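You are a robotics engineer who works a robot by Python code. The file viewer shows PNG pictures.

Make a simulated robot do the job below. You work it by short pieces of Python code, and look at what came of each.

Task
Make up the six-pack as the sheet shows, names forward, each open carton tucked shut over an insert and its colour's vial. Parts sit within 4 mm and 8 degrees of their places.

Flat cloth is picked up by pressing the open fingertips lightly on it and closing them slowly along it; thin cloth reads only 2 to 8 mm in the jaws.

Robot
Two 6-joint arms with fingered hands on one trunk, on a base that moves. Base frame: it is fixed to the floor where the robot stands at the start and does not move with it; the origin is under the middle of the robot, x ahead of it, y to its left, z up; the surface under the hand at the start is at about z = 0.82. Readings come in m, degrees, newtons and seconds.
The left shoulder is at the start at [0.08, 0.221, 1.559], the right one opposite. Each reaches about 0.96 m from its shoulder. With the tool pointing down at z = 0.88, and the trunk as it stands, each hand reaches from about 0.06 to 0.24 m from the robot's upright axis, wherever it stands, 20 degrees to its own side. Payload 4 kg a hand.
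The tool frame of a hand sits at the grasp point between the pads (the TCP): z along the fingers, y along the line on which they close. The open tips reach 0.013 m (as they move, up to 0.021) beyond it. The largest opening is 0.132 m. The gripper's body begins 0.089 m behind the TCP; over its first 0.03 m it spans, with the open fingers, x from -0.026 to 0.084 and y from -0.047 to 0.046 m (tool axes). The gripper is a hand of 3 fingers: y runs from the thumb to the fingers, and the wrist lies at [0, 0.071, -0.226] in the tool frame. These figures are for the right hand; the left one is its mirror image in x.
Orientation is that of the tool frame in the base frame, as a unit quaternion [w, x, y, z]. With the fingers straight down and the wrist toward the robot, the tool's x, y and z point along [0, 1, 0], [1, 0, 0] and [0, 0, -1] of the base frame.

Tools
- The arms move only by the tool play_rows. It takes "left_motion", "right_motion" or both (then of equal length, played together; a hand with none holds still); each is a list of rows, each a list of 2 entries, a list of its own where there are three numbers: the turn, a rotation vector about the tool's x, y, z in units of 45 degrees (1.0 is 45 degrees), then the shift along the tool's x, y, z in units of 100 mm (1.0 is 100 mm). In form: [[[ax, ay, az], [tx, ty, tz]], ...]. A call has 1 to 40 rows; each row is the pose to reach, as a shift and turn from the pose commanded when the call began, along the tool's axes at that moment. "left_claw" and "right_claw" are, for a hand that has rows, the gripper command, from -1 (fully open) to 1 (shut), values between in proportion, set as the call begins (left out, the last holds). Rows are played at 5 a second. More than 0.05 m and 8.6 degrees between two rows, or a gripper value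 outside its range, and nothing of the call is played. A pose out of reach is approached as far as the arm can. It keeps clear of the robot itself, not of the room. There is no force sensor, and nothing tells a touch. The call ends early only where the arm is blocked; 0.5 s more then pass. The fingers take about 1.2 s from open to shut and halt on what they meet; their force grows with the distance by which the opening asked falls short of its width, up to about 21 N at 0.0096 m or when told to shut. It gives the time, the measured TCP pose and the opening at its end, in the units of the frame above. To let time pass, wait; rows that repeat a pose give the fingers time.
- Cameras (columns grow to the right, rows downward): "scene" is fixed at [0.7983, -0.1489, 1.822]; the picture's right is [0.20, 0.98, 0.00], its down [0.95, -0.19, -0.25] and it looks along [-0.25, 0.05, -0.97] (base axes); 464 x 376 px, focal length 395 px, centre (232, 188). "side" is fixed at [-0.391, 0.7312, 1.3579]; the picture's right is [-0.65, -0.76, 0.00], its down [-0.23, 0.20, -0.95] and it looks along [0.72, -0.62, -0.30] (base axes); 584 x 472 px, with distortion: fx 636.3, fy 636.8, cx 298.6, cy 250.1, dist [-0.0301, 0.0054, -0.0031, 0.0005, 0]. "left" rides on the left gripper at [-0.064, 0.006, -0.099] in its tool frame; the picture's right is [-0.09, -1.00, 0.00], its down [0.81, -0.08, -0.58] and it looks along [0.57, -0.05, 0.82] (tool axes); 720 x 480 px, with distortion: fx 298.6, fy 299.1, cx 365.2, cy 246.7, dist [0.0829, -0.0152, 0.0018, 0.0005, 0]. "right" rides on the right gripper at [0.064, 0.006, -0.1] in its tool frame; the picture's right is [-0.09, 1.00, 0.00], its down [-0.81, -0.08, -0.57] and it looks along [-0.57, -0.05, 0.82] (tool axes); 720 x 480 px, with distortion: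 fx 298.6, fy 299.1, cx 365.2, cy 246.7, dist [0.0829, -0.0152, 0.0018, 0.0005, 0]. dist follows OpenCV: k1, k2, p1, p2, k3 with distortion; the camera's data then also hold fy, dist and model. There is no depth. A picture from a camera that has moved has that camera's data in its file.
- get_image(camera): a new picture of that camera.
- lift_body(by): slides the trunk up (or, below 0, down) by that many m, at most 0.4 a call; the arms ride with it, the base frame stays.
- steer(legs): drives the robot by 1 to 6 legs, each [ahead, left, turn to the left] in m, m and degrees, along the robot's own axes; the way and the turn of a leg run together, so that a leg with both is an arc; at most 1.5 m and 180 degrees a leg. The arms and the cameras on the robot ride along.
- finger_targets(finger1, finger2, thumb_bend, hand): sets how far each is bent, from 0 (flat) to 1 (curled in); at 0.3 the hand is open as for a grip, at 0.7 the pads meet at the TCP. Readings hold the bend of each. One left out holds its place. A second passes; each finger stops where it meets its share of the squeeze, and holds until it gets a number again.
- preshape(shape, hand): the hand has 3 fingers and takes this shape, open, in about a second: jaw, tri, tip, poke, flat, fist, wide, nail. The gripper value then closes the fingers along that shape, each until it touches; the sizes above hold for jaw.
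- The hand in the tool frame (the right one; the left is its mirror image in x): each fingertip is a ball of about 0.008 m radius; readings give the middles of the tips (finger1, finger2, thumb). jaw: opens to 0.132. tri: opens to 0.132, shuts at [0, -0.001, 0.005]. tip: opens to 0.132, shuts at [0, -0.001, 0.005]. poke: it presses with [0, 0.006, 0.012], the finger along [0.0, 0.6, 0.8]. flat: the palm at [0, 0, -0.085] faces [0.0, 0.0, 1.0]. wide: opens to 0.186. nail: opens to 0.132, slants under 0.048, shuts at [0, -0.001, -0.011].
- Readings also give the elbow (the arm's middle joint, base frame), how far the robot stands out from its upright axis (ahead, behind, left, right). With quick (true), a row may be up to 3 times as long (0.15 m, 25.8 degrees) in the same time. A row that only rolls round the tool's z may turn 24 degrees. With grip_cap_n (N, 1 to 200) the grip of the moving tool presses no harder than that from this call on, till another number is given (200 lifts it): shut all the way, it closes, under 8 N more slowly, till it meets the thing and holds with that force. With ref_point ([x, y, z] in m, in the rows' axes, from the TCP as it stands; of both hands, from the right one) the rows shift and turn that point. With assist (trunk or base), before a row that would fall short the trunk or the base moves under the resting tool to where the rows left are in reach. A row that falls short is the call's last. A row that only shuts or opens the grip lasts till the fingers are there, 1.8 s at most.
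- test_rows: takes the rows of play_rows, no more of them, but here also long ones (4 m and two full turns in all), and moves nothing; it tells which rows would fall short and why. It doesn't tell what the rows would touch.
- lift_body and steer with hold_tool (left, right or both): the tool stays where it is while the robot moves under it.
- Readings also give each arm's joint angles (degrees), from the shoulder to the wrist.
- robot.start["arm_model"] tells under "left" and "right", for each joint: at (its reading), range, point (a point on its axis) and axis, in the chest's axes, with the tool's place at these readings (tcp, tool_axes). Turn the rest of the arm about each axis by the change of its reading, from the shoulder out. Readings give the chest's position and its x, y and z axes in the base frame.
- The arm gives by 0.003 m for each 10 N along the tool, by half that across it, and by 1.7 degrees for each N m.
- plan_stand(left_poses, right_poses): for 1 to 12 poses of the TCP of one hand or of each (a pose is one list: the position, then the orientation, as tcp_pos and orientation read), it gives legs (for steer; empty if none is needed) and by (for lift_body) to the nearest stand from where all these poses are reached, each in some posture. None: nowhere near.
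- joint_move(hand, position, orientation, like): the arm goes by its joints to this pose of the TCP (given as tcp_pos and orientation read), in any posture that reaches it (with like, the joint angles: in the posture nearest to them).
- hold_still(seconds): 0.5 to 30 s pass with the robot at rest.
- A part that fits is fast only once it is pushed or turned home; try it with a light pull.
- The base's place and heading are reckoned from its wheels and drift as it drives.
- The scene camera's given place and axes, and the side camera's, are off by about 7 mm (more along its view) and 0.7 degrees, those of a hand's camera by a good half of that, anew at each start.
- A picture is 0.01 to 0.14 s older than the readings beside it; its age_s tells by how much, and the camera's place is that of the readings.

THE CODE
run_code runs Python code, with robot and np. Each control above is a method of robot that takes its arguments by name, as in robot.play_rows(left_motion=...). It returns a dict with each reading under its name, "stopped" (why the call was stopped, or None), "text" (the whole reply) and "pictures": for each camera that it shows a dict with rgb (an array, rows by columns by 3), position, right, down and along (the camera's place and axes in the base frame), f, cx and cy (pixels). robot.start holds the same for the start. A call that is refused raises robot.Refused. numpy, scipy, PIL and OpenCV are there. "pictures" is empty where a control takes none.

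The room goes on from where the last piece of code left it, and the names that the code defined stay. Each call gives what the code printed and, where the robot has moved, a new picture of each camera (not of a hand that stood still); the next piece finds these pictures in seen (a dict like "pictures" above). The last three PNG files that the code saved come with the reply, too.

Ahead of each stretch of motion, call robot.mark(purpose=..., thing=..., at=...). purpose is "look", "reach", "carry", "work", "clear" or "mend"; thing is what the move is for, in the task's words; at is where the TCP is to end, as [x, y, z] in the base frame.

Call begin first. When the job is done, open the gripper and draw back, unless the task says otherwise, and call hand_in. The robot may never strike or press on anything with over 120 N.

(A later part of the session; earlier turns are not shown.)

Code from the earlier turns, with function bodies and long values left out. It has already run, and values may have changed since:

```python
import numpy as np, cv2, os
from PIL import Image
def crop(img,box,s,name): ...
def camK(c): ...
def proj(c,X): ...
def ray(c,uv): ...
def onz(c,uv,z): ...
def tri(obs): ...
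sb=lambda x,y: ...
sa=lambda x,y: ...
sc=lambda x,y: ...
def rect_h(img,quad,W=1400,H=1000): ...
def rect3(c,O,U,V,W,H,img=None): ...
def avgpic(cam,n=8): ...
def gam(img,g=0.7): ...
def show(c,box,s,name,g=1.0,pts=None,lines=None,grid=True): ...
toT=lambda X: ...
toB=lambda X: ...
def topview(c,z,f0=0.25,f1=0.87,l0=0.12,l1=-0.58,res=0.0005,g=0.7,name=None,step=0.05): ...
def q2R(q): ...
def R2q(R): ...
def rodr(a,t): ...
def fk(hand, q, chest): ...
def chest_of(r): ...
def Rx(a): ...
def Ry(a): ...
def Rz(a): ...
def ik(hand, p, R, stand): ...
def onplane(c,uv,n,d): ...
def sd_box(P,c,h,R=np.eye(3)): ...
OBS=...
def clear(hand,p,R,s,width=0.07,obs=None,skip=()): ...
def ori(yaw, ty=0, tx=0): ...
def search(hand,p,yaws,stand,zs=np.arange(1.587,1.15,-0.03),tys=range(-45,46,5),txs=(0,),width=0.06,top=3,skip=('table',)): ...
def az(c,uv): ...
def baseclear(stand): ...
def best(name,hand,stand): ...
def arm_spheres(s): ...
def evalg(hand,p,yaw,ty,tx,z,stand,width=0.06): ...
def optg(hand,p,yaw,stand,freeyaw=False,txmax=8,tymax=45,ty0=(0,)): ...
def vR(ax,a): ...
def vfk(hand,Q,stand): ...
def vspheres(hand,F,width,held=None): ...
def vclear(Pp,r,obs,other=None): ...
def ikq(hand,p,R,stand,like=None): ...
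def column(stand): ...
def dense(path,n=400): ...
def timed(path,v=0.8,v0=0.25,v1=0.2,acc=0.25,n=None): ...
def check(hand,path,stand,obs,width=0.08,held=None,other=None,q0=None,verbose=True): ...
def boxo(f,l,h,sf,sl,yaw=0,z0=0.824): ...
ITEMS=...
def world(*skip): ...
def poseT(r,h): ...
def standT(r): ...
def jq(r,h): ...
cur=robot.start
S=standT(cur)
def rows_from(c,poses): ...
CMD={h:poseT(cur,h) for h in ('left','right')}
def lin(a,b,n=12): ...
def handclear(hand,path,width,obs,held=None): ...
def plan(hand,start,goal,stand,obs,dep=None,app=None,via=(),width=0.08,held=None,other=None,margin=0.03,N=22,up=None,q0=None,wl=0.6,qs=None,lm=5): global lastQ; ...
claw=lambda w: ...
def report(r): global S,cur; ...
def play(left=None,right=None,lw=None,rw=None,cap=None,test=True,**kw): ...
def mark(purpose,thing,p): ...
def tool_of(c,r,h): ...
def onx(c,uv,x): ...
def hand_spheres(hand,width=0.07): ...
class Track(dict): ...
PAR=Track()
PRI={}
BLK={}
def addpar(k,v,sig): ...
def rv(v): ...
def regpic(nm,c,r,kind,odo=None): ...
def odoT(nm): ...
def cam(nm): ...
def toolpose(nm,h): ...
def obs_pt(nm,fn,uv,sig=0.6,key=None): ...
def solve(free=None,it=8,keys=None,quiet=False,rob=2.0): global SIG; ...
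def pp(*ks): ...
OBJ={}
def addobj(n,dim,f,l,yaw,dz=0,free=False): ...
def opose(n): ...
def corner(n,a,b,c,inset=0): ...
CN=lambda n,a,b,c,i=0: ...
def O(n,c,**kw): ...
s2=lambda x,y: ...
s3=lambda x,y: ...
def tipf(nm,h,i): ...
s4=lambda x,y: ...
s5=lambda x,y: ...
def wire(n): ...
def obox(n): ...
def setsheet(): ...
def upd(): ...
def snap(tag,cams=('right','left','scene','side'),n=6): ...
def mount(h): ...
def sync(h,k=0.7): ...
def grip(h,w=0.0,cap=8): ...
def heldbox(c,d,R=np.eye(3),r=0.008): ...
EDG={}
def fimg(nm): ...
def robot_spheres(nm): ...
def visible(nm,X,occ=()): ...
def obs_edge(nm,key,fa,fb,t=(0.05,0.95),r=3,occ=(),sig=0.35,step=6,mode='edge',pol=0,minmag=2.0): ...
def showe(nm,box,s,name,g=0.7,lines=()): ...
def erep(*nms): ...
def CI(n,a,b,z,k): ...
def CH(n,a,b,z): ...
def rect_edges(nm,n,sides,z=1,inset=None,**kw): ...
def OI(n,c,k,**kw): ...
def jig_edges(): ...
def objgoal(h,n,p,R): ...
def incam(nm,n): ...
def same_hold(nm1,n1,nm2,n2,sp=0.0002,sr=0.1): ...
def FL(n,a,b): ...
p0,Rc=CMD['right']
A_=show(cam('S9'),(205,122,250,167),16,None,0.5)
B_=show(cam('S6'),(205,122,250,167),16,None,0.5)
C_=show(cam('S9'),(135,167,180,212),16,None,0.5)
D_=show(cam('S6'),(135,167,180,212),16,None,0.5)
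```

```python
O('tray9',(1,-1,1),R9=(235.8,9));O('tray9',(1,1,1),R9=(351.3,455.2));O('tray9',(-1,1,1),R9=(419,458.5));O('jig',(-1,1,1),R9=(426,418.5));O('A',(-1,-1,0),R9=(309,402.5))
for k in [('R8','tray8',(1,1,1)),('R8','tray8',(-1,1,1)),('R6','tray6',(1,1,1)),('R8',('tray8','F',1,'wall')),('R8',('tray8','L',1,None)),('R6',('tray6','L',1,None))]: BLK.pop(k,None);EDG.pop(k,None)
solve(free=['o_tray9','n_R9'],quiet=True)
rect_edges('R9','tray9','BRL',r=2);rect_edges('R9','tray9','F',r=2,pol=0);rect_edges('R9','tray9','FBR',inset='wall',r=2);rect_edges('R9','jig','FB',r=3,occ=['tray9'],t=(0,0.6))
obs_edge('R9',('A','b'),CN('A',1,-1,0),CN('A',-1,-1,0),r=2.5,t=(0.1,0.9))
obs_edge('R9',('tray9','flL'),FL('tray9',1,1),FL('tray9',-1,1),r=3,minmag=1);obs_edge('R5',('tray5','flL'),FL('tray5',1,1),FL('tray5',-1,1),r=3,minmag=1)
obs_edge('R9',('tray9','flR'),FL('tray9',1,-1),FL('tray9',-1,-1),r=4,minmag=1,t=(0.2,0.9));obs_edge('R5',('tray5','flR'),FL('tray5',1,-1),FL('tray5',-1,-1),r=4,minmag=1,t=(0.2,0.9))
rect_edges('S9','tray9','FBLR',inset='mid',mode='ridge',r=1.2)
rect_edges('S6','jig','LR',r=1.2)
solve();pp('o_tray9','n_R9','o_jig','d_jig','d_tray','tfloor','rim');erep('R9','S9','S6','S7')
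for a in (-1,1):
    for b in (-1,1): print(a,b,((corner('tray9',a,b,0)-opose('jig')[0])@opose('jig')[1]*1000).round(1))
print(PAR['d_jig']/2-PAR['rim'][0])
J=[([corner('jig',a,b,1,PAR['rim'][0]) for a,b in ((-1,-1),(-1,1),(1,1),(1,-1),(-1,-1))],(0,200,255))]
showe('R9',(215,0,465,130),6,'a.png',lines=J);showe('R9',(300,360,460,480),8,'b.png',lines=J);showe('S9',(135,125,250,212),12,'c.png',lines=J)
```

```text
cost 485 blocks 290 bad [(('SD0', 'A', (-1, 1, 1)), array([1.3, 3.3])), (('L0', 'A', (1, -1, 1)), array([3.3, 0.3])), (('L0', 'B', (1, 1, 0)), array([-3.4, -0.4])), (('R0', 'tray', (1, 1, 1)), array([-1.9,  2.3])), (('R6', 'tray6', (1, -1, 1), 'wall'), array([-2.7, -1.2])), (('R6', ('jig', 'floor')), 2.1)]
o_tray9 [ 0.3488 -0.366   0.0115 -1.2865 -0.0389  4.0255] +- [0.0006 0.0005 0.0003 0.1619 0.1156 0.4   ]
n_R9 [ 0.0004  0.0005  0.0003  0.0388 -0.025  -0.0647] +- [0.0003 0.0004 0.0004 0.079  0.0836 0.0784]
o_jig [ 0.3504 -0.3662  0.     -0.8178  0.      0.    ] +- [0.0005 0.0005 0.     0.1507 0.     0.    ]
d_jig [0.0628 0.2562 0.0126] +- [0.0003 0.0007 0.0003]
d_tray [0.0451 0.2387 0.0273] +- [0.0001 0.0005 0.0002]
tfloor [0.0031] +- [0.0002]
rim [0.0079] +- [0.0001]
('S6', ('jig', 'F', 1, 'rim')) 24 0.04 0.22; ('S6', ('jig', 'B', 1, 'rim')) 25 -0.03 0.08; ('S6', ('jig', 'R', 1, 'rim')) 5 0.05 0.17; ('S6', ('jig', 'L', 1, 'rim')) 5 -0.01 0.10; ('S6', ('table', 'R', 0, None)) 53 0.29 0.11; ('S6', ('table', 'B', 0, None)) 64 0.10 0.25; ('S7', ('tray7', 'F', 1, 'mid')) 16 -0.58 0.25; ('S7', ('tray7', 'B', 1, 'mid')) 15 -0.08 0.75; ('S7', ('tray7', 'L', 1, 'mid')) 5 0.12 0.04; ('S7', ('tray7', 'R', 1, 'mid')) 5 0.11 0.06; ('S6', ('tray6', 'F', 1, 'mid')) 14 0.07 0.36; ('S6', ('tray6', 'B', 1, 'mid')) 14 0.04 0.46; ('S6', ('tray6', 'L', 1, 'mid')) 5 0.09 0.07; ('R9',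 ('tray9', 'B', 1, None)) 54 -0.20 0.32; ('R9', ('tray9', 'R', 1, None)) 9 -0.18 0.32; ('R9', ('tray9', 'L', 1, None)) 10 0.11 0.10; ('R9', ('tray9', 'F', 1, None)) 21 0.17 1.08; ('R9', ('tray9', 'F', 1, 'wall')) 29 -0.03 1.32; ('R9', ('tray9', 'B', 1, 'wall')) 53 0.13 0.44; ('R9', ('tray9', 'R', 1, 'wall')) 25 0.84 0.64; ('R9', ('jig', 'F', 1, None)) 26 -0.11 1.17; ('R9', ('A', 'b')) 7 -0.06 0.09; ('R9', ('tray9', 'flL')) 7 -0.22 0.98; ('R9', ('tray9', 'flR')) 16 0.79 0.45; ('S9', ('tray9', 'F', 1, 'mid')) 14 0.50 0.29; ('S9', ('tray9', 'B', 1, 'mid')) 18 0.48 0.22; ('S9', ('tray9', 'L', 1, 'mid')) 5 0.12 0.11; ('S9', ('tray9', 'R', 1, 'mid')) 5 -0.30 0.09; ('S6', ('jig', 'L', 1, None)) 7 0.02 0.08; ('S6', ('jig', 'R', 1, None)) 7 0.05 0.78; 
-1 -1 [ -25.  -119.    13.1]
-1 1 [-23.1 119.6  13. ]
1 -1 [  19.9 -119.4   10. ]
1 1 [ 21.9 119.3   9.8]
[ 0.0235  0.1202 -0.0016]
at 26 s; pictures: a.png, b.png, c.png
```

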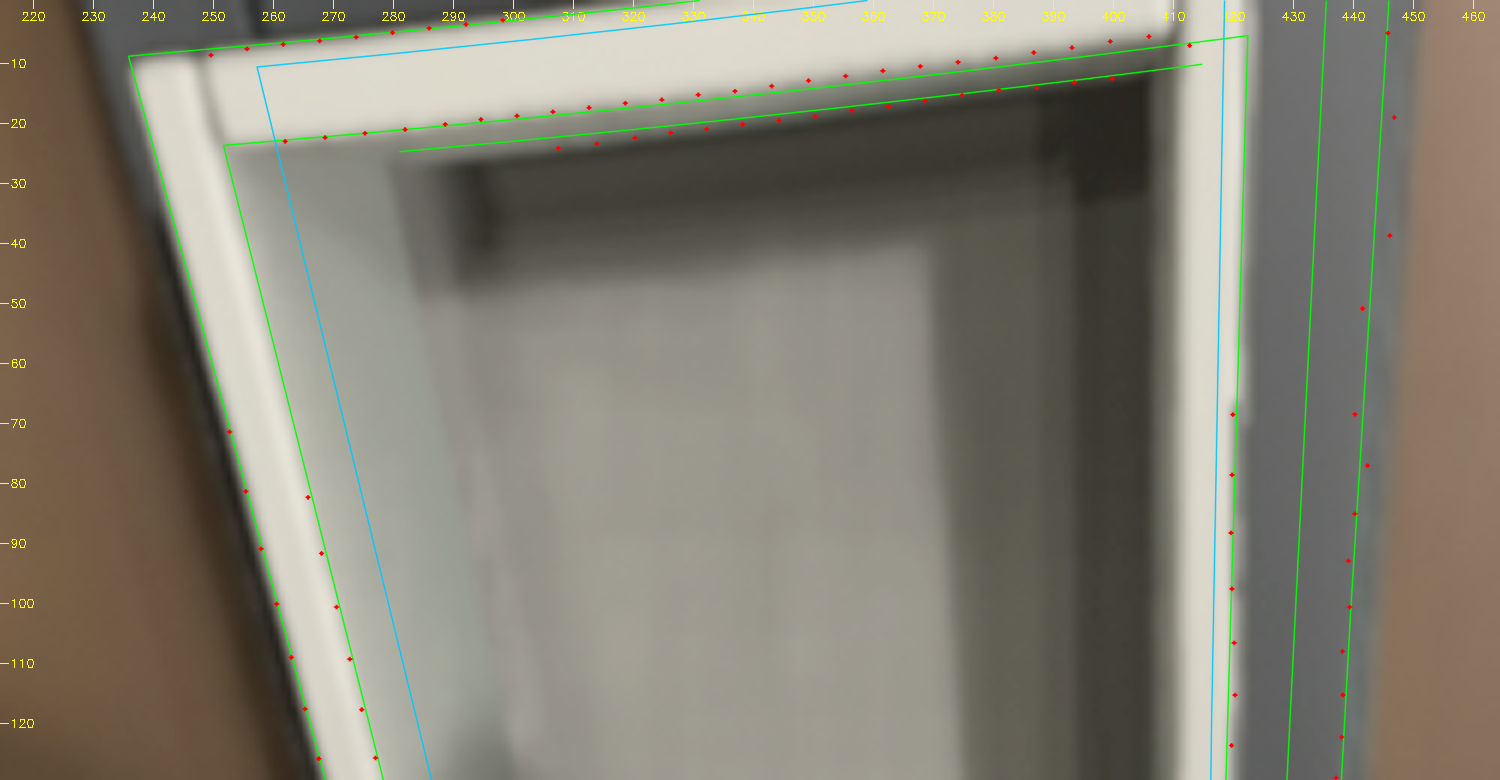

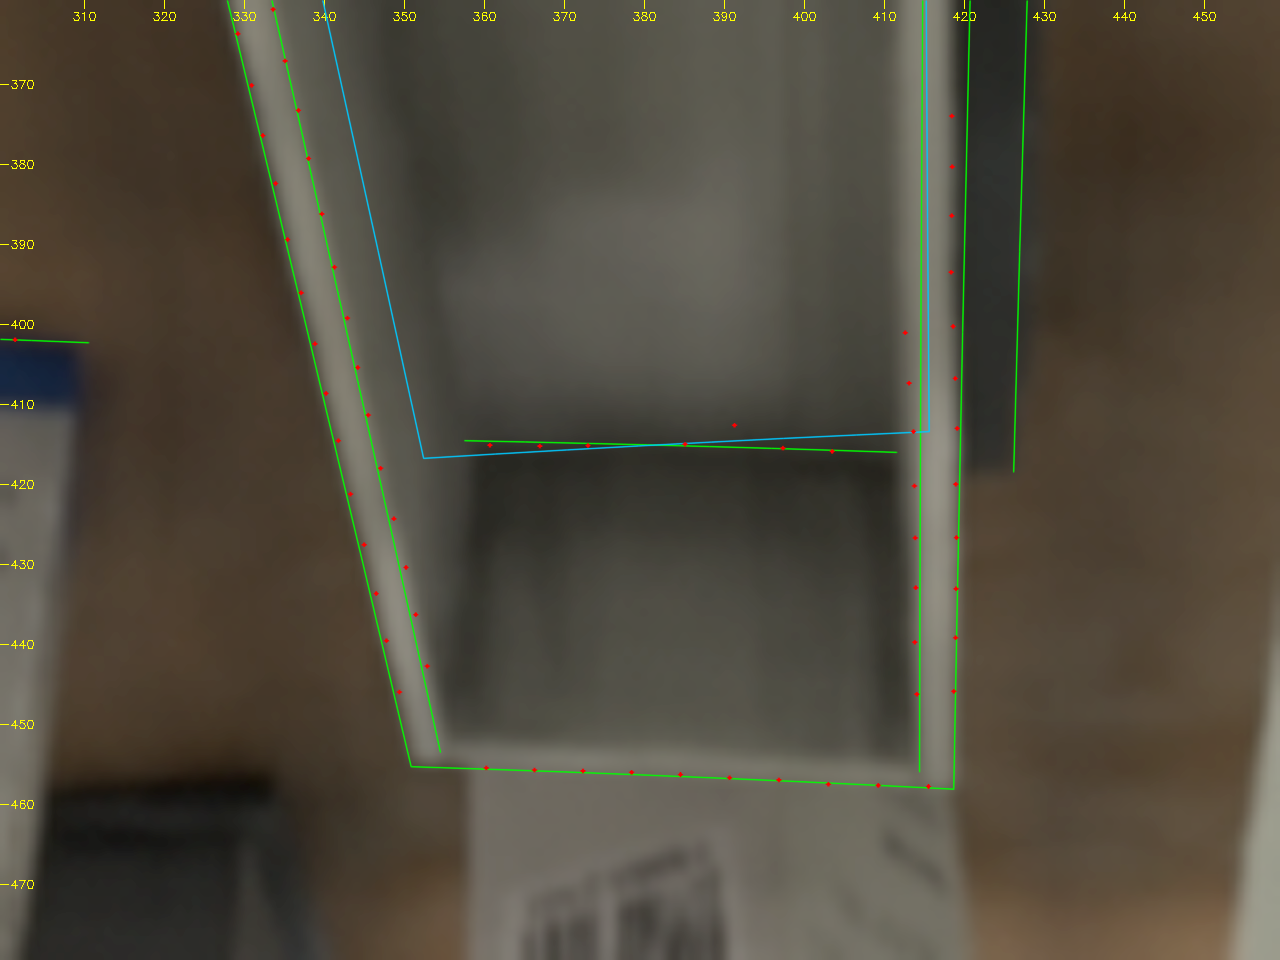

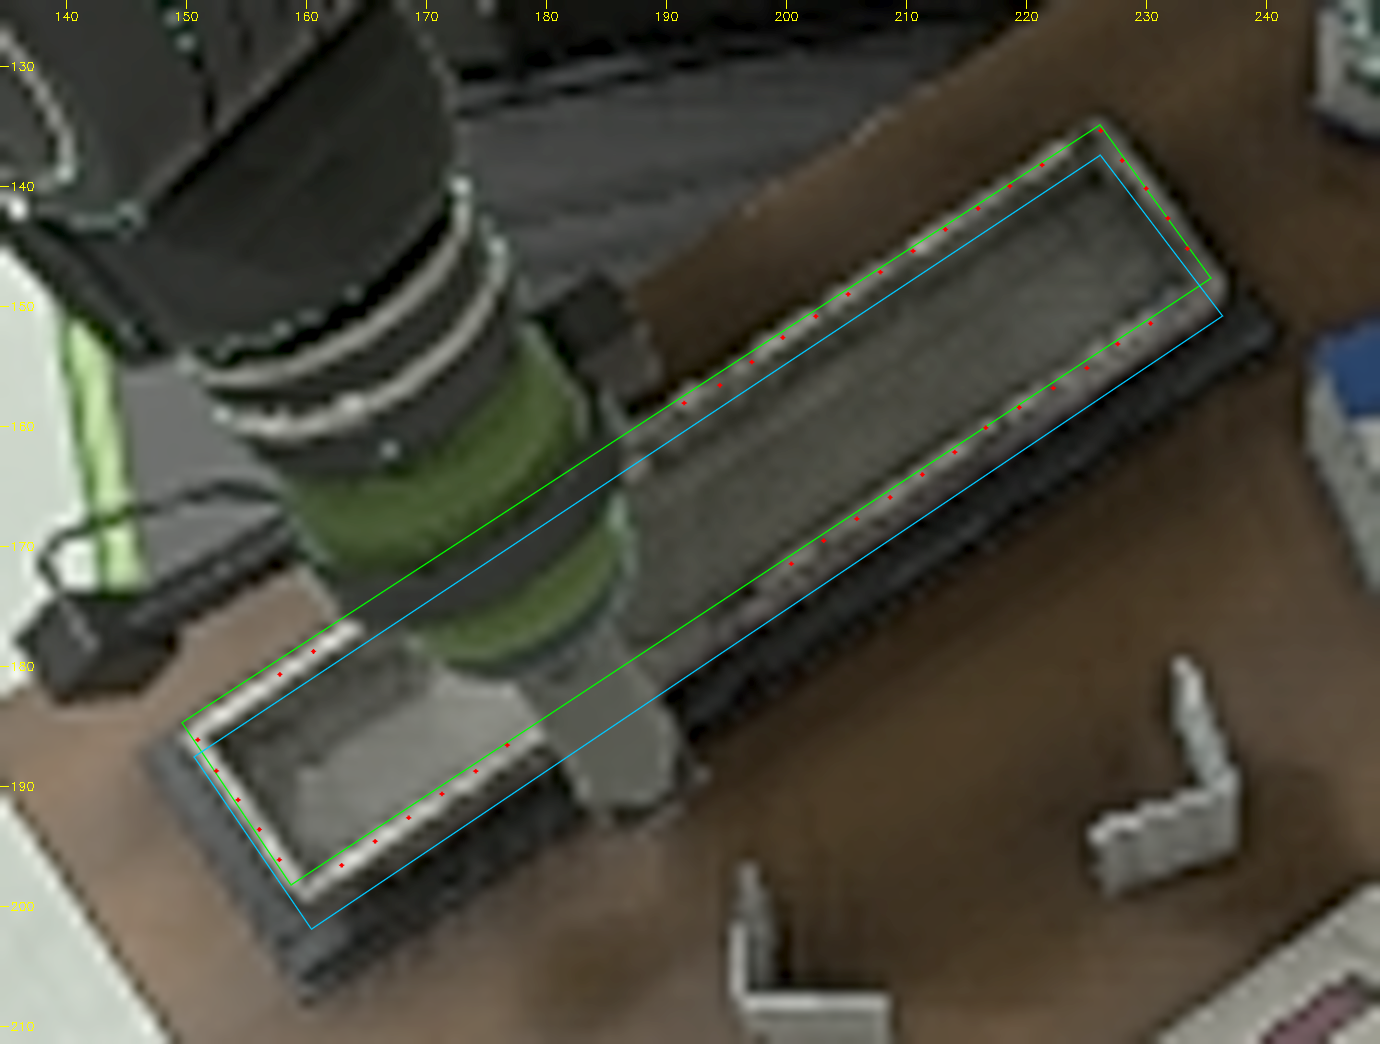

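```python
def dropk(f):
    for k in list(BLK):
        if f(k): BLK.pop(k);EDG.pop(k,None)
dropk(lambda k:k[0] in('R9','S9') and k in EDG)
OI('tray9',(-1,-1,1),'wall',R9=(410.3,5.3));OI('tray9',(1,-1,1),'wall',R9=(252.5,24))
solve(it=5);pp('o_tray9')
rect_edges('R9','tray9','FBRL',r=2);rect_edges('R9','tray9','FBR',inset='wall',r=2);rect_edges('R9','jig','B',r=3,t=(0,0.15))
obs_edge('R9',('A','b'),CN('A',1,-1,0),CN('A',-1,-1,0),r=2.5,t=(0.1,0.9))
obs_edge('R9',('tray9','flL'),FL('tray9',1,1),FL('tray9',-1,1),r=3,minmag=1)
obs_edge('R9',('tray9','flR'),FL('tray9',1,-1),FL('tray9',-1,-1),r=4,minmag=1,t=(0.2,0.9))
rect_edges('S9','tray9','FBLR',inset='mid',mode='ridge',r=1.2)
dropk(lambda k:k in[('R7',('jig','F',1,None)),('R8',('jig','F',1,None))])
solve();pp('o_tray9','n_R9','o_jig','d_jig','d_tray','tfloor','rim','o_tray8','o_tray7');erep('R9','S9')
def relc(n):
    for a in (-1,1):
        for b in (-1,1): print(a,b,((corner(n,a,b,0)-opose('jig')[0])@opose('jig')[1]*1000).round(1))
relc('tray9');relc('tray8')
J=[([corner('jig',a,b,1,i) for a,b in ((-1,-1),(-1,1),(1,1),(1,-1),(-1,-1))],(0,200,255)) for i in (0,PAR['rim'][0])]
showe('R9',(215,0,465,130),6,'a.png',lines=J);showe('R9',(300,360,460,480),8,'b.png',lines=J)
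```

```text
cost 356 blocks 277 bad [(('SD0', 'A', (-1, 1, 1)), array([1.4, 3.4])), (('L0', 'A', (1, -1, 1)), array([3.4, 0.3])), (('L0', 'B', (1, 1, 0)), array([-3.3, -0.4])), (('R6', ('jig', 'floor')), 2.2)]
o_tray9 [ 0.3491 -0.3663  0.0087 -0.6944  1.4886  4.3016] +- [0.0007 0.0006 0.0005 0.1869 0.1826 0.6993]
cost 391 blocks 290 bad [(('SD0', 'A', (-1, 1, 1)), array([1.3, 3.4])), (('L0', 'A', (1, -1, 1)), array([3.5, 0.3])), (('L0', 'B', (1, 1, 0)), array([-3.3, -0.4])), (('R6', ('jig', 'floor')), 2.1)]
o_tray9 [ 0.3499 -0.3656  0.0087 -0.6952  1.2737  4.3597] +- [0.0006 0.0005 0.0003 0.164  0.1142 0.3966]
n_R9 [-0.0001  0.0007  0.0004  0.011  -0.0244  0.0517] +- [0.0003 0.0004 0.0004 0.076  0.0863 0.0831]
o_jig [ 0.3506 -0.366   0.     -0.8103  0.      0.    ] +- [0.0005 0.0005 0.     0.1563 0.     0.    ]
d_jig [0.0627 0.2563 0.0125] +- [0.0003 0.0007 0.0003]
d_tray [0.0451 0.2389 0.0273] +- [0.0001 0.0005 0.0002]
tfloor [0.0031] +- [0.0002]
rim [0.0078] +- [0.0001]
o_tray8 [ 0.3488 -0.3657  0.011  -0.758   0.3221  6.7417] +- [0.0009 0.0006 0.0006 0.1806 0.2388 1.6568]
o_tray7 [ 0.3494 -0.3658  0.0155 -0.8607 -0.1803  1.4285] +- [0.0007 0.0005 0.0004 0.1678 0.1792 0.934 ]
('R9', ('tray9', 'F', 1, None)) 55 0.14 0.41; ('R9', ('tray9', 'B', 1, None)) 55 -0.18 0.20; ('R9', ('tray9', 'R', 1, None)) 9 0.04 0.22; ('R9', ('tray9', 'L', 1, None)) 10 -0.07 0.09; ('R9', ('tray9', 'F', 1, 'wall')) 54 0.05 0.68; ('R9', ('tray9', 'B', 1, 'wall')) 53 0.02 0.24; ('R9', ('tray9', 'R', 1, 'wall')) 23 -0.18 0.10; ('R9', ('jig', 'B', 1, None)) 21 0.16 0.92; ('R9', ('A', 'b')) 7 -0.00 0.08; ('R9', ('tray9', 'flL')) 7 -0.30 0.99; ('R9', ('tray9', 'flR')) 15 -0.26 0.19; ('S9', ('tray9', 'F', 1, 'mid')) 16 0.08 0.16; ('S9', ('tray9', 'B', 1, 'mid')) 20 -0.01 0.39; ('S9', ('tray9', 'L',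 1, 'mid')) 5 0.03 0.10; ('S9', ('tray9', 'R', 1, 'mid')) 5 -0.37 0.06; 
-1 -1 [ -23.  -119.1    7.8]
-1 1 [-23.5 119.8  13.1]
1 -1 [  21.9 -118.9    4.4]
1 1 [ 21.5 119.9   9.7]
-1 -1 [ -24.1 -119.2   12.9]
-1 1 [-24.4 119.7  14.3]
1 -1 [  20.6 -119.2    7.6]
1 1 [ 20.4 119.8   9. ]
at 26 s; pictures: a.png, b.png
```

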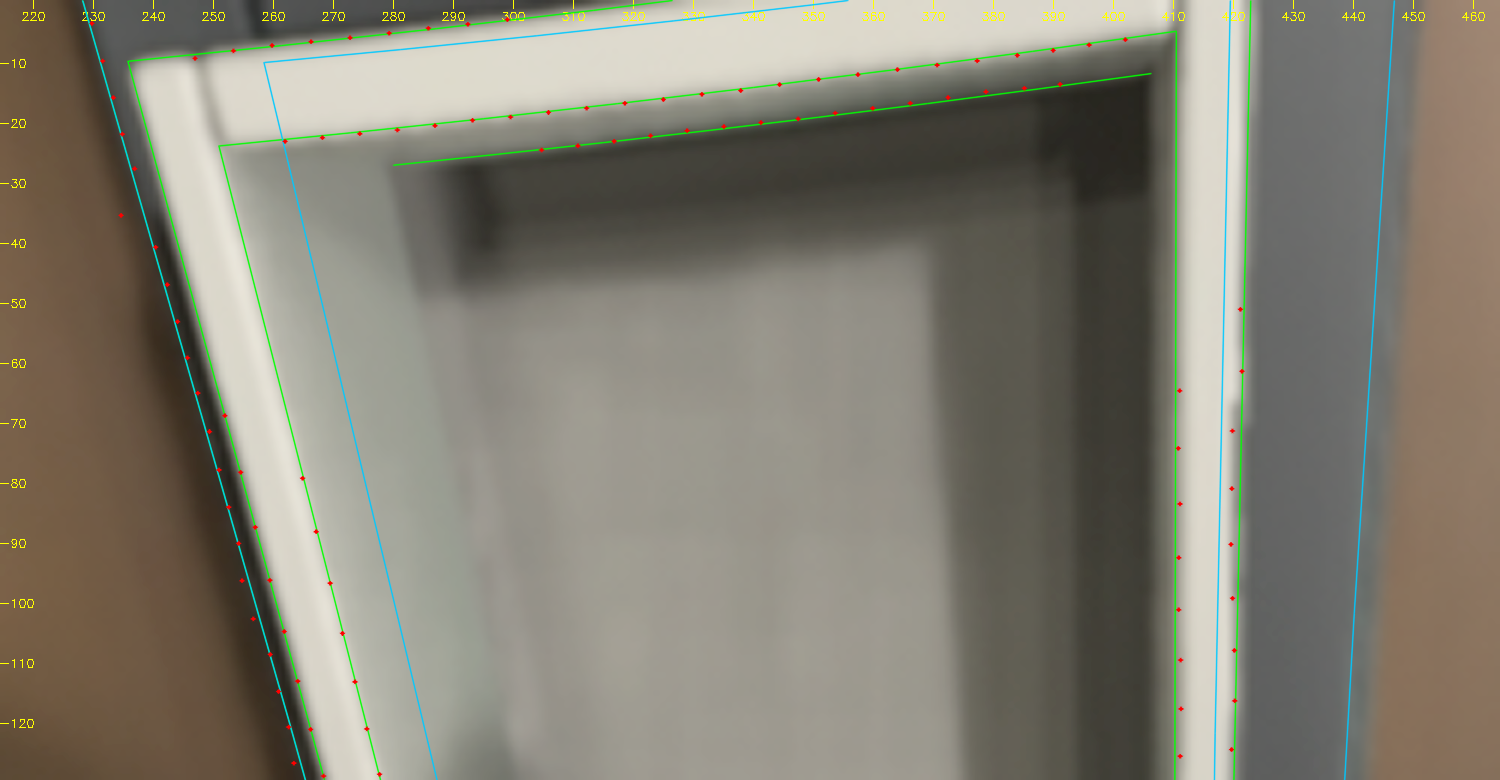

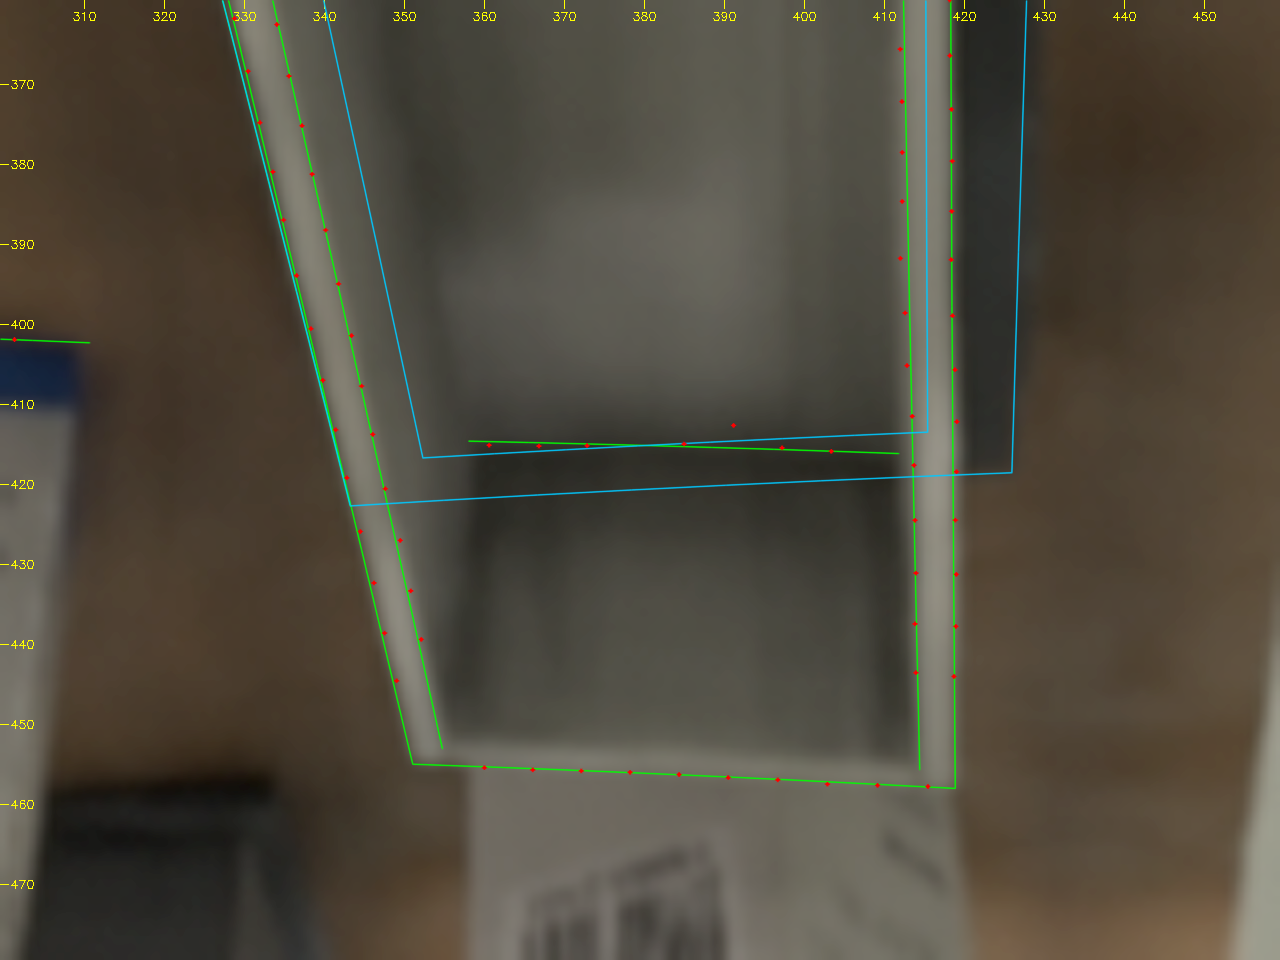

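```python
pj,Rj=opose('jig')
g1=objgoal('right','tray9',pj+[0.0002,-0.0002,0.0090],Rz(-1.15)@Rx(1.4)@Ry(3.0))
g2=objgoal('right','tray9',pj+[0.0002,-0.0002,0.0070],Rz(-1.1)@Rx(1.0)@Ry(2.0))
g3=objgoal('right','tray9',pj+[0.0,-0.0002,0.0042],Rz(-0.95)@Rx(0.5)@Ry(1.5))
print(g1[0]-CMD['right'][0],g3[0]-CMD['right'][0])
mark('mend','tray',g3[0])
r=play(right=[g1,g1,g2,g3])
snap(10,('right','side','scene'))
show(cam('SD10'),(325,255,425,345),12,'a.png',0.7)
show(cam('R10'),(200,0,480,480),3,'b.png',0.6)
```

```text
[ 0.     -0.0007  0.0002] [-0.0006 -0.0003 -0.0038]
t 27.0 stopped None stand [  0.0668  -0.2351 -23.8      1.5595]
  left [ 0.6679 -0.2162  1.1739] err mm [-2.3  1.1  2. ] deg [0. 0. 0.] w 0.069 q [ -11.5    4.6  120.4  -56.8 -108.8  -70.6]
  right [ 0.3504 -0.4136  0.8483] err mm [-0.4  0.7  1.4] deg [ 0.02  0.34 -0.17] w 0.0416 q [ -39.3  -20.2   95.5  -20.   -35.2 -151.6]
at 27 s; pictures: scene, right, side, a.png, b.png
```

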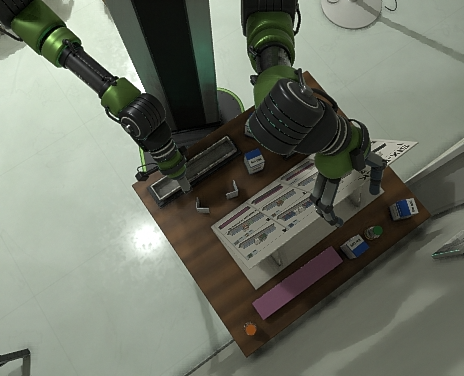

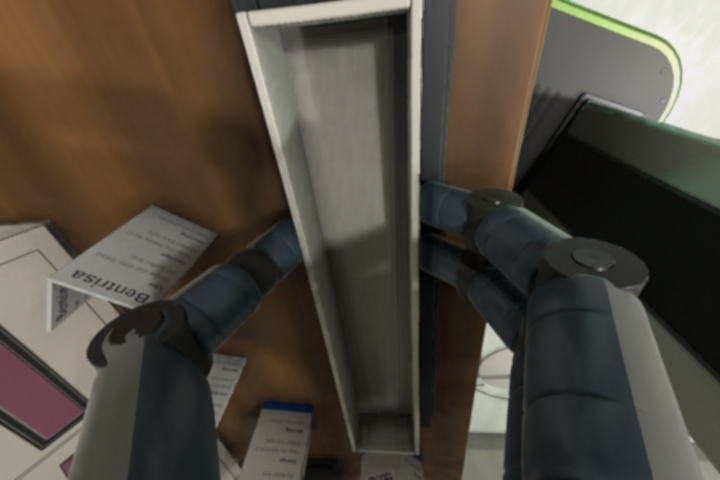

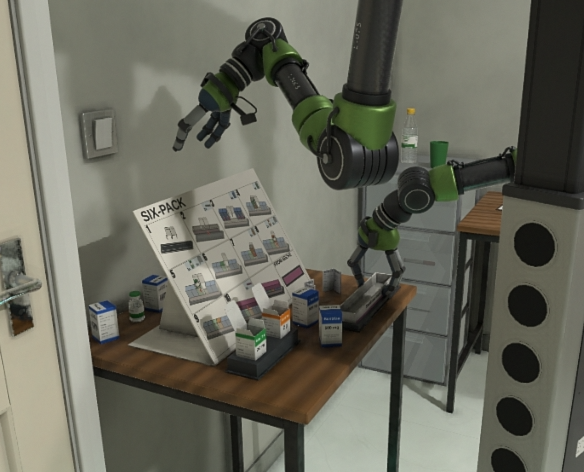

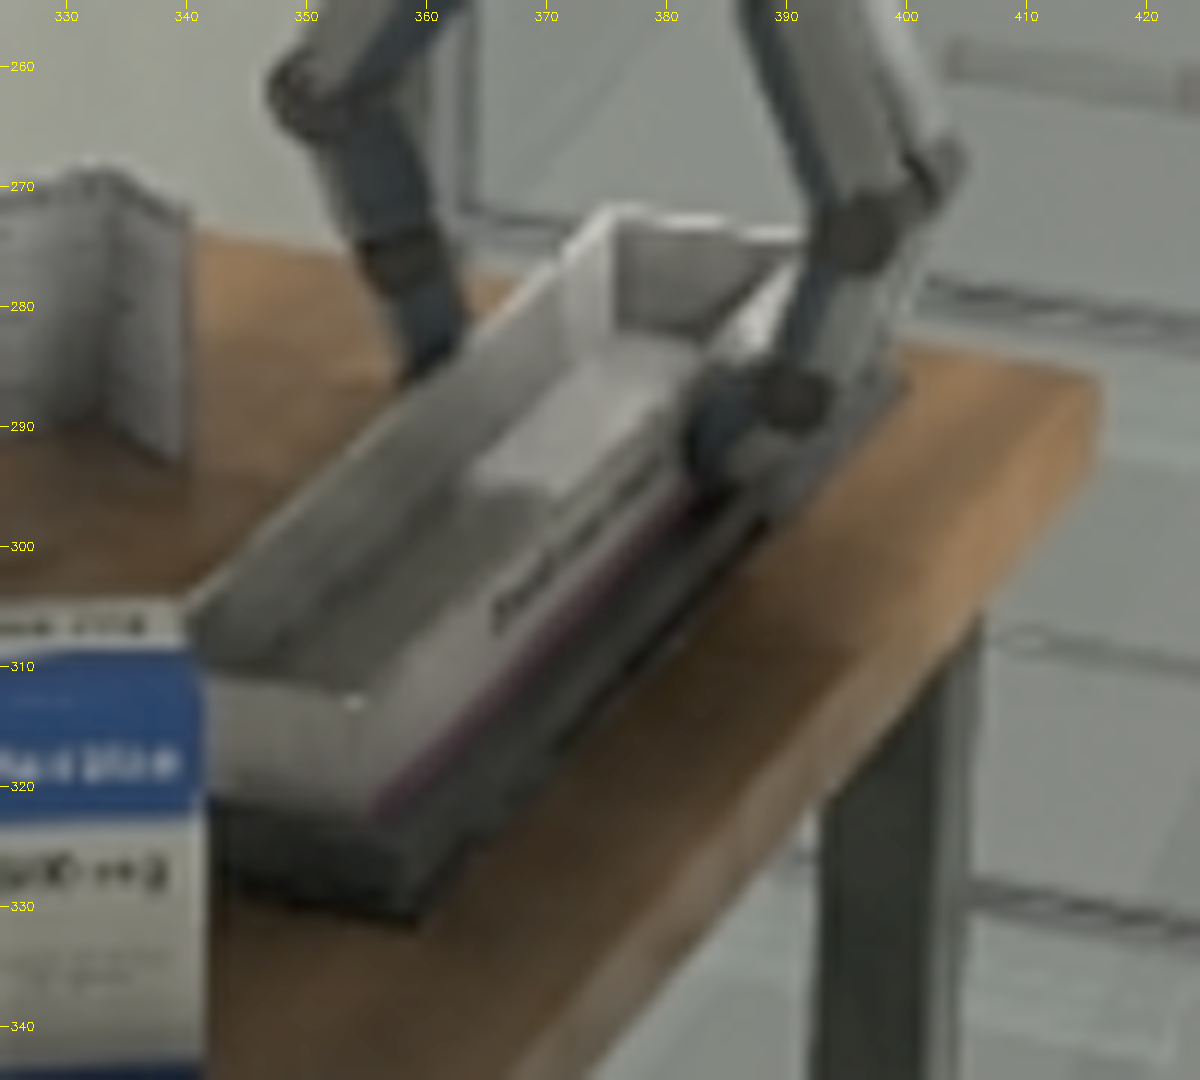

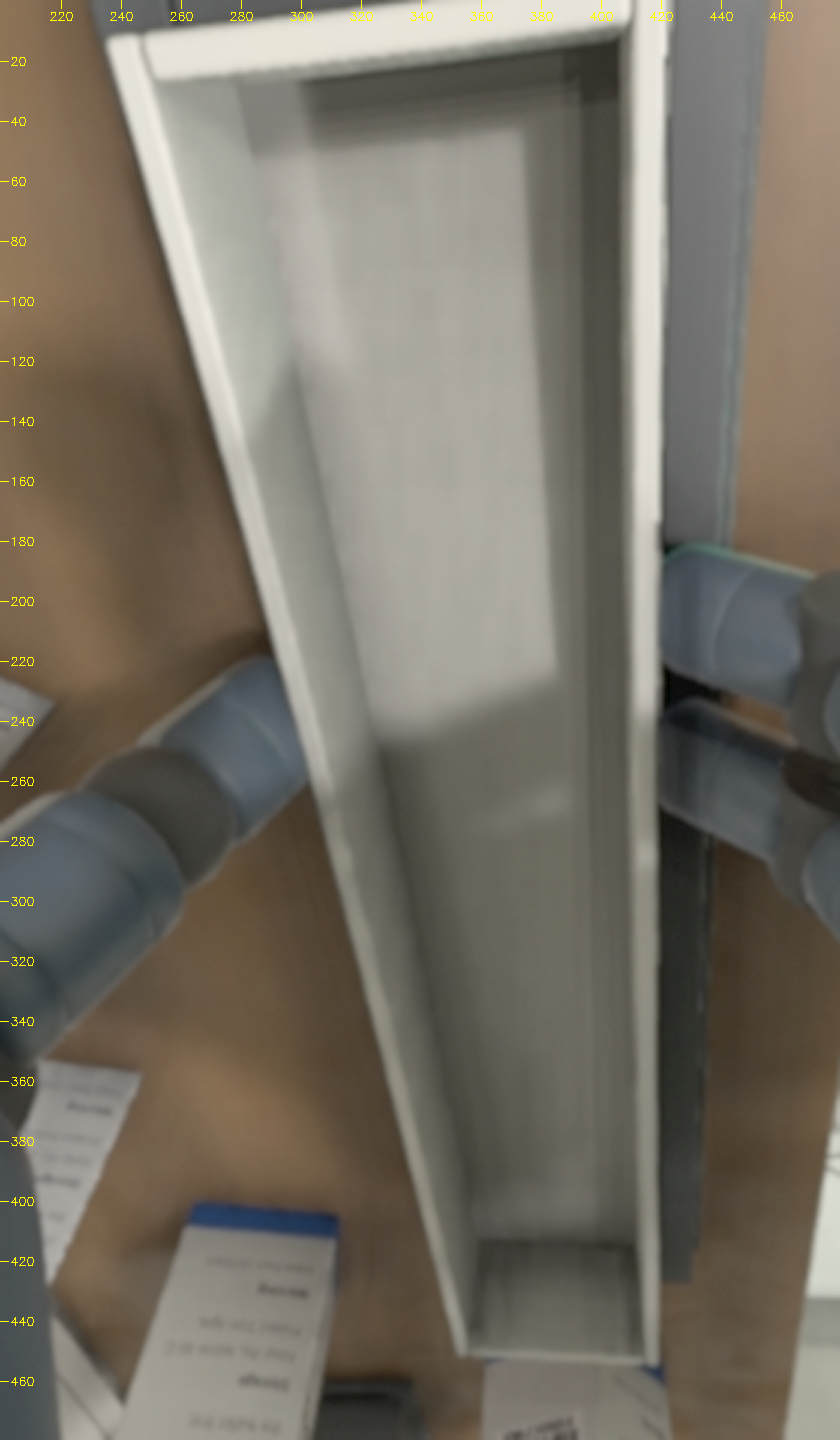

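```python
pj,Rj=opose('jig')
addobj('T','d_tray',pj[0],pj[1],PAR['o_jig'][3]);PAR['o_T'][2]=0.0036;PRI['o_T']=(PAR['o_T'].copy(),np.array([.002,.002,.001,.4,.1,.3]))
HIDE={'tray','tray3','tray5','tray6','tray7','tray8','tray9','table'}
def upd():
    for n in OBJ:
        if n in HIDE: ITEMS.pop(n,None)
        else: ITEMS[n]=obox(n)
upd()
def other(h,q=None):
    o='left' if h=='right' else 'right';F=vfk(o,jq(cur,o) if q is None else q,S);a,b=vspheres(o,F,cur[o+'_width']);return a[0],b
def run(h,path,purpose,thing,w=None,pre=0,cap=None,**kw):
    tp=[CMD[h]]*pre+timed(path,**kw);mark(purpose,thing,path[-1][0])
    for i in range(0,len(tp),40): r=play(**{h:tp[i:i+40],h[0]+'w':w if i==0 else None},cap=cap)
    return r
sync('right',0.3)
oa=PAR['o_A'];g=(np.array([oa[0],oa[1],PAR['zt'][0]+0.047]),ori(oa[3]+180,10))
print(ikq('right',np.array([0.349,-0.4635,0.875]),ori(179.2,10),S))
W=world()
pth=plan('right',CMD['right'],g,S,W,dep=[0,0,0.03],app=[0,0,0.04],width=0.066,other=other('right'),margin=0.022,N=14)
check('right',pth,S,W,0.066,other=other('right'));print(np.array([x[0] for x in pth])[::2])
```

```text
[ -35.2984  -21.3505  100.9221  -22.6674  -43.791  -159.9489]
right len 5.6 qmin [ -66.  -23.   68.  -41.  -72. -155.] qmax [ -39.   10.  104.  -18.  -35. -116.] near {'sheet': (0.032, 59, 24), 'table': (0.012, 0, 19), 'A': (0.013, 56, 19), 'B': (0.016, 59, 18), 'i1': (0.022, 35, 24), 'i2': (0.014, 0, 23), 'jig': (0.003, 0, 19), 'T': (0.009, 0, 19), 'other': (-0.017, 50, 26)}
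[[ 0.3507 -0.4141  0.8473]
 [ 0.3507 -0.4141  0.8773]
 [ 0.3582 -0.3986  0.8928]
 [ 0.3705 -0.3751  0.8999]
 [ 0.384  -0.3494  0.9041]
 [ 0.3969 -0.3225  0.907 ]
 [ 0.4093 -0.2957  0.9069]
 [ 0.4203 -0.2709  0.9061]
 [ 0.4282 -0.246   0.909 ]
 [ 0.4324 -0.2322  0.8879]]
at 27 s; pictures: none, as the robot has not moved
```

```python
pp('o_C','o_D','gvtop','sw1','sw4','sw5','shTL','shTR','c_left','d_carton');setsheet()
OBS['wall']=(np.array([0.922,-0.1,1.2]),np.array([0.1,2,1.2]),Rz(-0.8))
OBS['switch']=(np.array([0.822,-0.12,1.192]),np.array([0.02,0.043,0.044]),np.eye(3))
OBS['strutL']=(np.array([0.655,-0.098,0.90]),np.array([0.003,0.003,0.09]),Ry(-20));OBS['strutR']=(np.array([0.655,-0.325,0.90]),np.array([0.003,0.003,0.09]),Ry(-20))
def evalg2(hand,p,R,stand,width,obs):
    try: q=ikq(hand,p,R,stand)
    except ValueError: return -1,None,None
    D=vclear(*vspheres(hand,vfk(hand,q,stand),width),obs)[0];names=list(obs)
    near={names[k]:(round(float(D[:,k].min()),3),int(D[:,k].argmin())) for k in range(len(names)) if D[:,k].min()<0.035}
    return D.min(),near,q.round(0)
for z in (1.56,1.58):
  for n,yaw,tys in (('C',PAR['o_C'][3]-270,(-12,-8,-4,0)),('D',PAR['o_D'][3]-180,(-16,-12,-8,-4))):
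    for ty in tys:
        o=PAR['o_'+n];print(z,n,ty,evalg2('left',np.array([o[0],o[1],0.88]),ori(yaw,ty),(S[0],S[1],S[2],z),0.06,{k:v for k,v in OBS.items() if k!='table'})[1:])
show(cam('SD10'),(75,180,235,380),7,'a.png',0.7,lines=[[(0.686,-0.098,0.824),(0.624,-0.098,0.985)]])
```

```text
o_C [  0.7518  -0.1682   0.     181.0139   0.       0.    ] +- [0.0012 0.0012 0.     0.7999 0.     0.    ]
o_D [ 0.7534 -0.0083  0.     66.4924  0.      0.    ] +- [0.0015 0.0015 0.     1.0179 0.     0.    ]
gvtop [ 0.7529 -0.1027  0.8785] +- [0.0015 0.0015 0.0015]
sw1 [ 0.8093 -0.1424  1.1656] +- [0.0021 0.0013 0.0011]
sw4 [ 0.8026 -0.1441  1.2203] +- [0.002  0.0014 0.001 ]
sw5 [ 0.8154 -0.1625  1.1498] +- [0.0016 0.0012 0.0011]
shTL [ 0.6489 -0.0005  1.0854] +- [0.0015 0.0017 0.0011]
shTR [ 0.6468 -0.4207  1.0851] +- [0.0014 0.0015 0.0017]
c_left [-0.0056  0.0046 -0.0062  0.0072  0.3219  0.0922] +- [0.0013 0.0014 0.0011 0.1964 0.1935 0.1734]
d_carton [0.039  0.0384 0.0661] +- [0.0002 0.0003 0.0006]
1.56 C -12 (None, None)
1.56 C -8 (None, None)
1.56 C -4 (None, None)
1.56 C 0 ({'sheet': (0.025, 28), 'wall': (0.019, 6)}, array([  5.,  36.,  30., -37., -83., -60.]))
1.56 D -16 ({'wall': (-0.007, 25), 'switch': (0.004, 25), 'frame': (0.023, 21)}, array([ 20.,  41.,  19., -47., -67., -94.]))
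1.56 D -12 ({'sheet': (0.027, 28), 'wall': (0.007, 6), 'switch': (0.007, 25), 'frame': (0.022, 21)}, array([ 21.,  32.,  35., -44., -69., -98.]))
1.56 D -8 ({'sheet': (0.015, 28), 'wall': (0.014, 6), 'switch': (0.016, 25), 'frame': (0.021, 21)}, array([ 22.,  28.,  44., -43., -69., -99.]))
1.56 D -4 ({'sheet': (0.005, 28), 'wall': (0.022, 6), 'switch': (0.028, 25), 'frame': (0.019, 21)}, array([ 22.,  24.,  50., -42., -67., -99.]))
1.58 C -12 (None, None)
1.58 C -8 (None, None)
1.58 C -4 (None, None)
1.58 C 0 (None, None)
1.58 D -16 (None, None)
1.58 D -12 ({'wall': (0.007, 6), 'switch': (0.007, 25), 'frame': (0.022, 21)}, array([ 21.,  39.,  20., -47., -63., -91.]))
1.58 D -8 ({'sheet': (0.021, 28), 'wall': (0.014, 6), 'switch': (0.015, 25), 'frame': (0.021, 21)}, array([ 22.,  31.,  35., -45., -65., -95.]))
1.58 D -4 ({'sheet': (0.011, 28), 'wall': (0.022, 6), 'switch': (0.027, 25), 'frame': (0.019, 21)}, array([ 22.,  26.,  43., -43., -64., -95.]))
at 27 s; pictures: a.png
```

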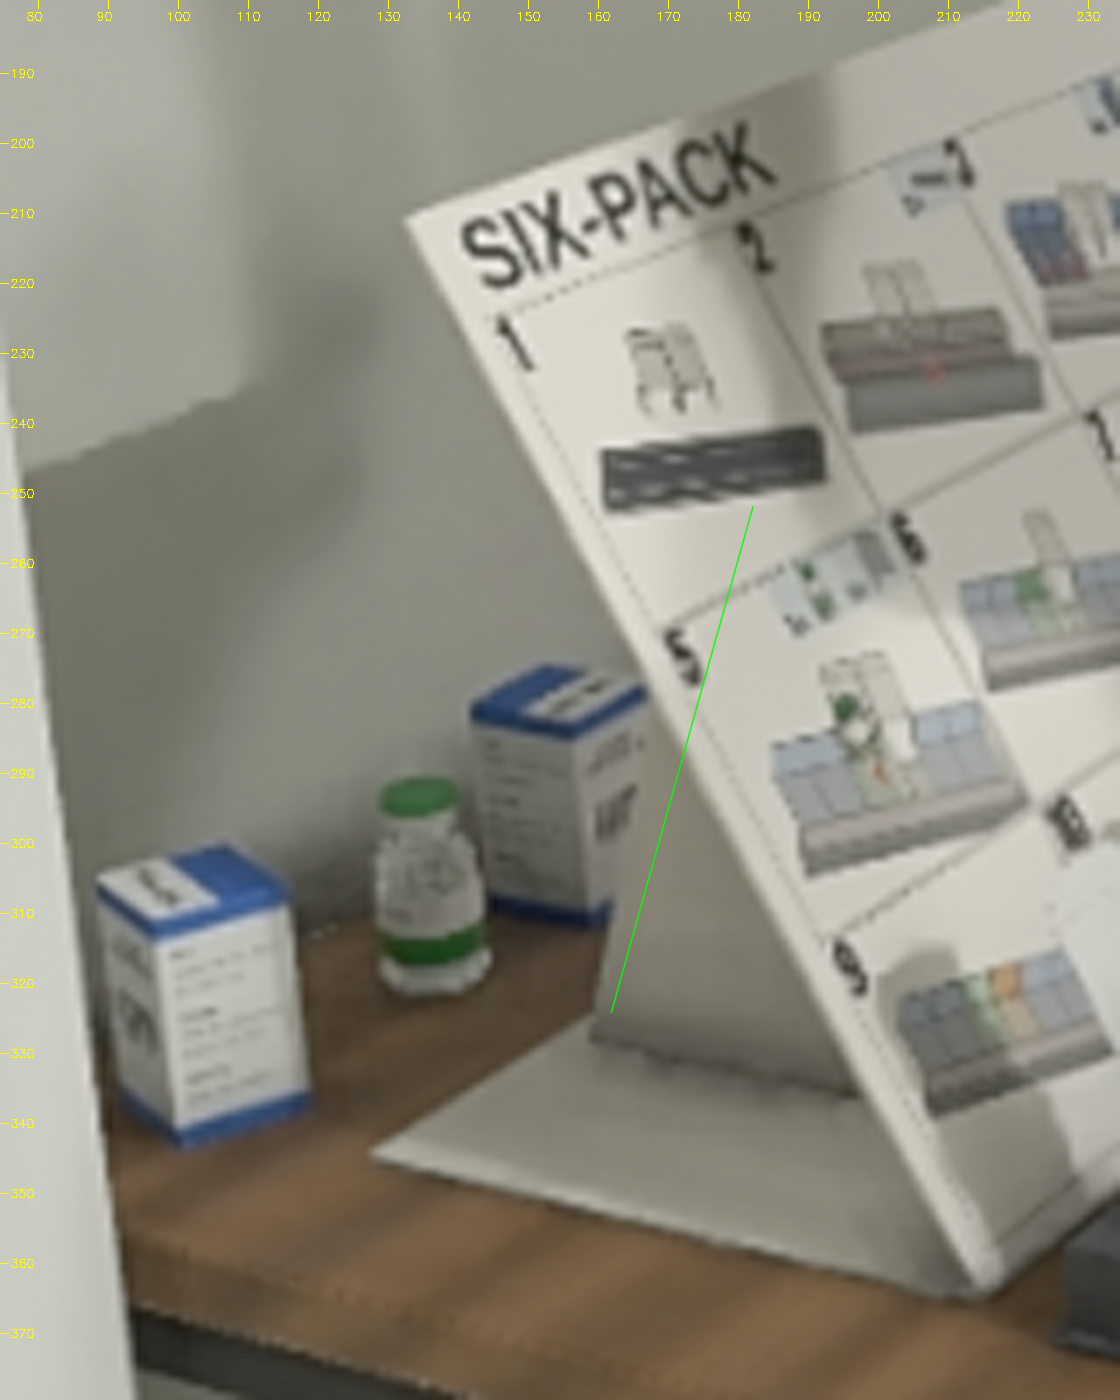

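```python
for k,l_ in (('strutL',-0.099),('strutR',-0.325)): OBS[k]=(np.array([0.630,l_,0.912]),np.array([0.032,0.003,0.105]),Ry(-17))
dropk(lambda k:k==('R7',('A','v2')));solve(quiet=True);upd();pp('d_carton','o_A','o_B','o_C')
sync('left',0.8)
oc=PAR['o_C'];gC=(np.array([oc[0],oc[1]-0.002,0.879]),ori(oc[3]-270,0));hC=(gC[0]+[0,0,0.04],gC[1])
W=world()
pL=plan('left',CMD['left'],hC,S,W,app=[0,0,0.02],width=0.056,margin=0.024,N=24,via=[(np.array([0.75,-0.22,1.05]),ori(-90,12))],lm=4)
QL=check('left',pL,S,W,0.056);print(np.array([np.r_[x[0],x[1][:,2],np.degrees(np.arctan2(x[1][1,1],x[1][0,1]))] for x in pL])[::2])
oa=PAR['o_A'];gA=(np.array([oa[0],oa[1],PAR['zt'][0]+0.047]),ori(oa[3]+180,10))
pR=plan('right',CMD['right'],gA,S,W,dep=[0,0,0.03],app=[0,0,0.04],width=0.066,other=other('right',QL[-1]),margin=0.022,N=14)
check('right',pR,S,W,0.066,other=other('right',QL[-1]))
tL=timed(pL,v=0.6,v1=0.15,acc=0.2);tR=timed(pR,v=0.7,v1=0.12);print(len(tL),len(tR))
def pairclear(tL,tR,wl=0.07,wr=0.07,heldL=None,heldR=None):
    n=max(len(tL),len(tR));tL=tL+[tL[-1]]*(n-len(tL));tR=tR+[tR[-1]]*(n-len(tR));out=[]
    for a,b in zip(tL,tR):
        A,ra=vspheres('left',vfk('left',ikq('left',*a,S),S),wl,heldL);B,rb=vspheres('right',vfk('right',ikq('right',*b,S),S),wr,heldR)
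        out.append((np.linalg.norm(A[0][:,None]-B[0][None],axis=2)-ra[:,None]-rb[None]).min())
    return np.round(out,3)
tR2=[CMD['right']]*3+tR;print(pairclear(tL,tR2))
```

```text
d_carton [0.0379 0.0382 0.0666] +- [0.0003 0.0003 0.0006]
o_A [  0.4328  -0.2321   0.     -12.3647   0.       0.    ] +- [0.0008 0.0007 0.     0.4713 0.     0.    ]
o_B [  0.3537  -0.1724   0.     -59.0527   0.       0.    ] +- [0.001  0.0009 0.     0.5617 0.     0.    ]
o_C [  0.7516  -0.1681   0.     181.0255   0.       0.    ] +- [0.0012 0.0012 0.     0.7916 0.     0.    ]
left len 7.0 qmin [ -12.    4.   47.  -57. -109.  -77.] qmax [  5.  31. 120. -37. -90. -67.] near {'sheet': (0.021, 37, 7), 'wall': (0.019, 56, 6), 'switch': (0.023, 34, 4), 'C': (0.022, 59, 24), 'gv': (0.03, 59, 24)}
[[  0.6683  -0.2164   1.1735   0.6027  -0.0218  -0.7977 -92.3107]
 [  0.6769  -0.2157   1.163    0.5799  -0.0223  -0.8144 -92.8547]
 [  0.69    -0.2146   1.1471   0.5444  -0.0226  -0.8385 -93.7049]
 [  0.7044  -0.2132   1.1295   0.5039  -0.0225  -0.8635 -94.6719]
 [  0.7194  -0.2117   1.1113   0.461   -0.0219  -0.8871 -95.693 ]
 [  0.7344  -0.2101   1.0929   0.4166  -0.0206  -0.9089 -96.7437]
 [  0.7496  -0.2083   1.0744   0.371   -0.0188  -0.9284 -97.8042]
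 [  0.7643  -0.2061   1.0551   0.325   -0.0166  -0.9456 -98.8299]
 [  0.7772  -0.2031   1.0337   0.2807  -0.0142  -0.9597 -99.687 ]
 [  0.7838  -0.1975   1.0055   0.2442  -0.0129  -0.9696 -99.9709]
 [  0.7769  -0.1887   0.974    0.2008  -0.0097  -0.9796 -98.3737]
 [  0.7646  -0.1796   0.9564   0.1158  -0.0024  -0.9933 -94.6894]
 [  0.753   -0.1723   0.9447   0.03     0.0007  -0.9996 -90.4222]
 [  0.7516  -0.1701   0.929   -0.      -0.      -1.     -88.9745]]
right len 5.7 qmin [ -66.  -23.   68.  -41.  -72. -155.] qmax [ -39.   10.  104.  -18.  -35. -116.] near {'sheet': (0.031, 59, 24), 'table': (0.012, 0, 19), 'A': (0.014, 55, 24), 'B': (0.016, 59, 18), 'i1': (0.028, 26, 24), 'i2': (0.014, 0, 23), 'jig': (0.003, 0, 19), 'T': (0.009, 2, 19), 'other': (0.028, 49, 26)}
14 11
[0.204 0.207 0.206 0.2   0.183 0.149 0.117 0.083 0.05  0.019 0.009 0.033 0.054 0.065]
at 27 s; pictures: none, as the robot has not moved
```

```python
tL=timed(pL,v=0.5,v1=0.15,acc=0.2);tR2=[CMD['right']]*7+timed(pR,v=0.65,v1=0.1,acc=0.2);print(pairclear(tL,tR2))
mark('reach','blue cartons',gA[0])
r=play(left=tL,right=tR2,lw=0.056,rw=0.066)
snap(11)
show(cam('R11'),(150,0,600,480),3,'a.png',0.7,lines=wire('A')+wire('B'))
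show(cam('L11'),(150,0,600,480),3,'b.png',0.7,lines=wire('C')+wire('lid'),pts=[PAR['gvtop']])
```

```text
[0.204 0.207 0.206 0.207 0.208 0.212 0.217 0.215 0.203 0.17  0.137 0.106 0.077 0.05  0.029 0.032 0.048 0.059 0.065]
t 32.0 stopped None stand [  0.0668  -0.2351 -23.8      1.5585]
  left [ 0.7521 -0.1705  0.9161] err mm [ 0.5 -0.4 -2.9] deg [ 0.14  0.09 -0.33] w 0.0554 q [  5.6  31.1  46.  -37.5 -92.1 -67.1]
  right [ 0.4343 -0.2313  0.8689] err mm [1.6 0.8 1. ] deg [-0.3   0.23  0.11] w 0.0666 q [ -66.3   11.2   67.1  -41.3  -66.  -115.7]
at 32 s; pictures: scene, right, left, side, a.png, b.png
```

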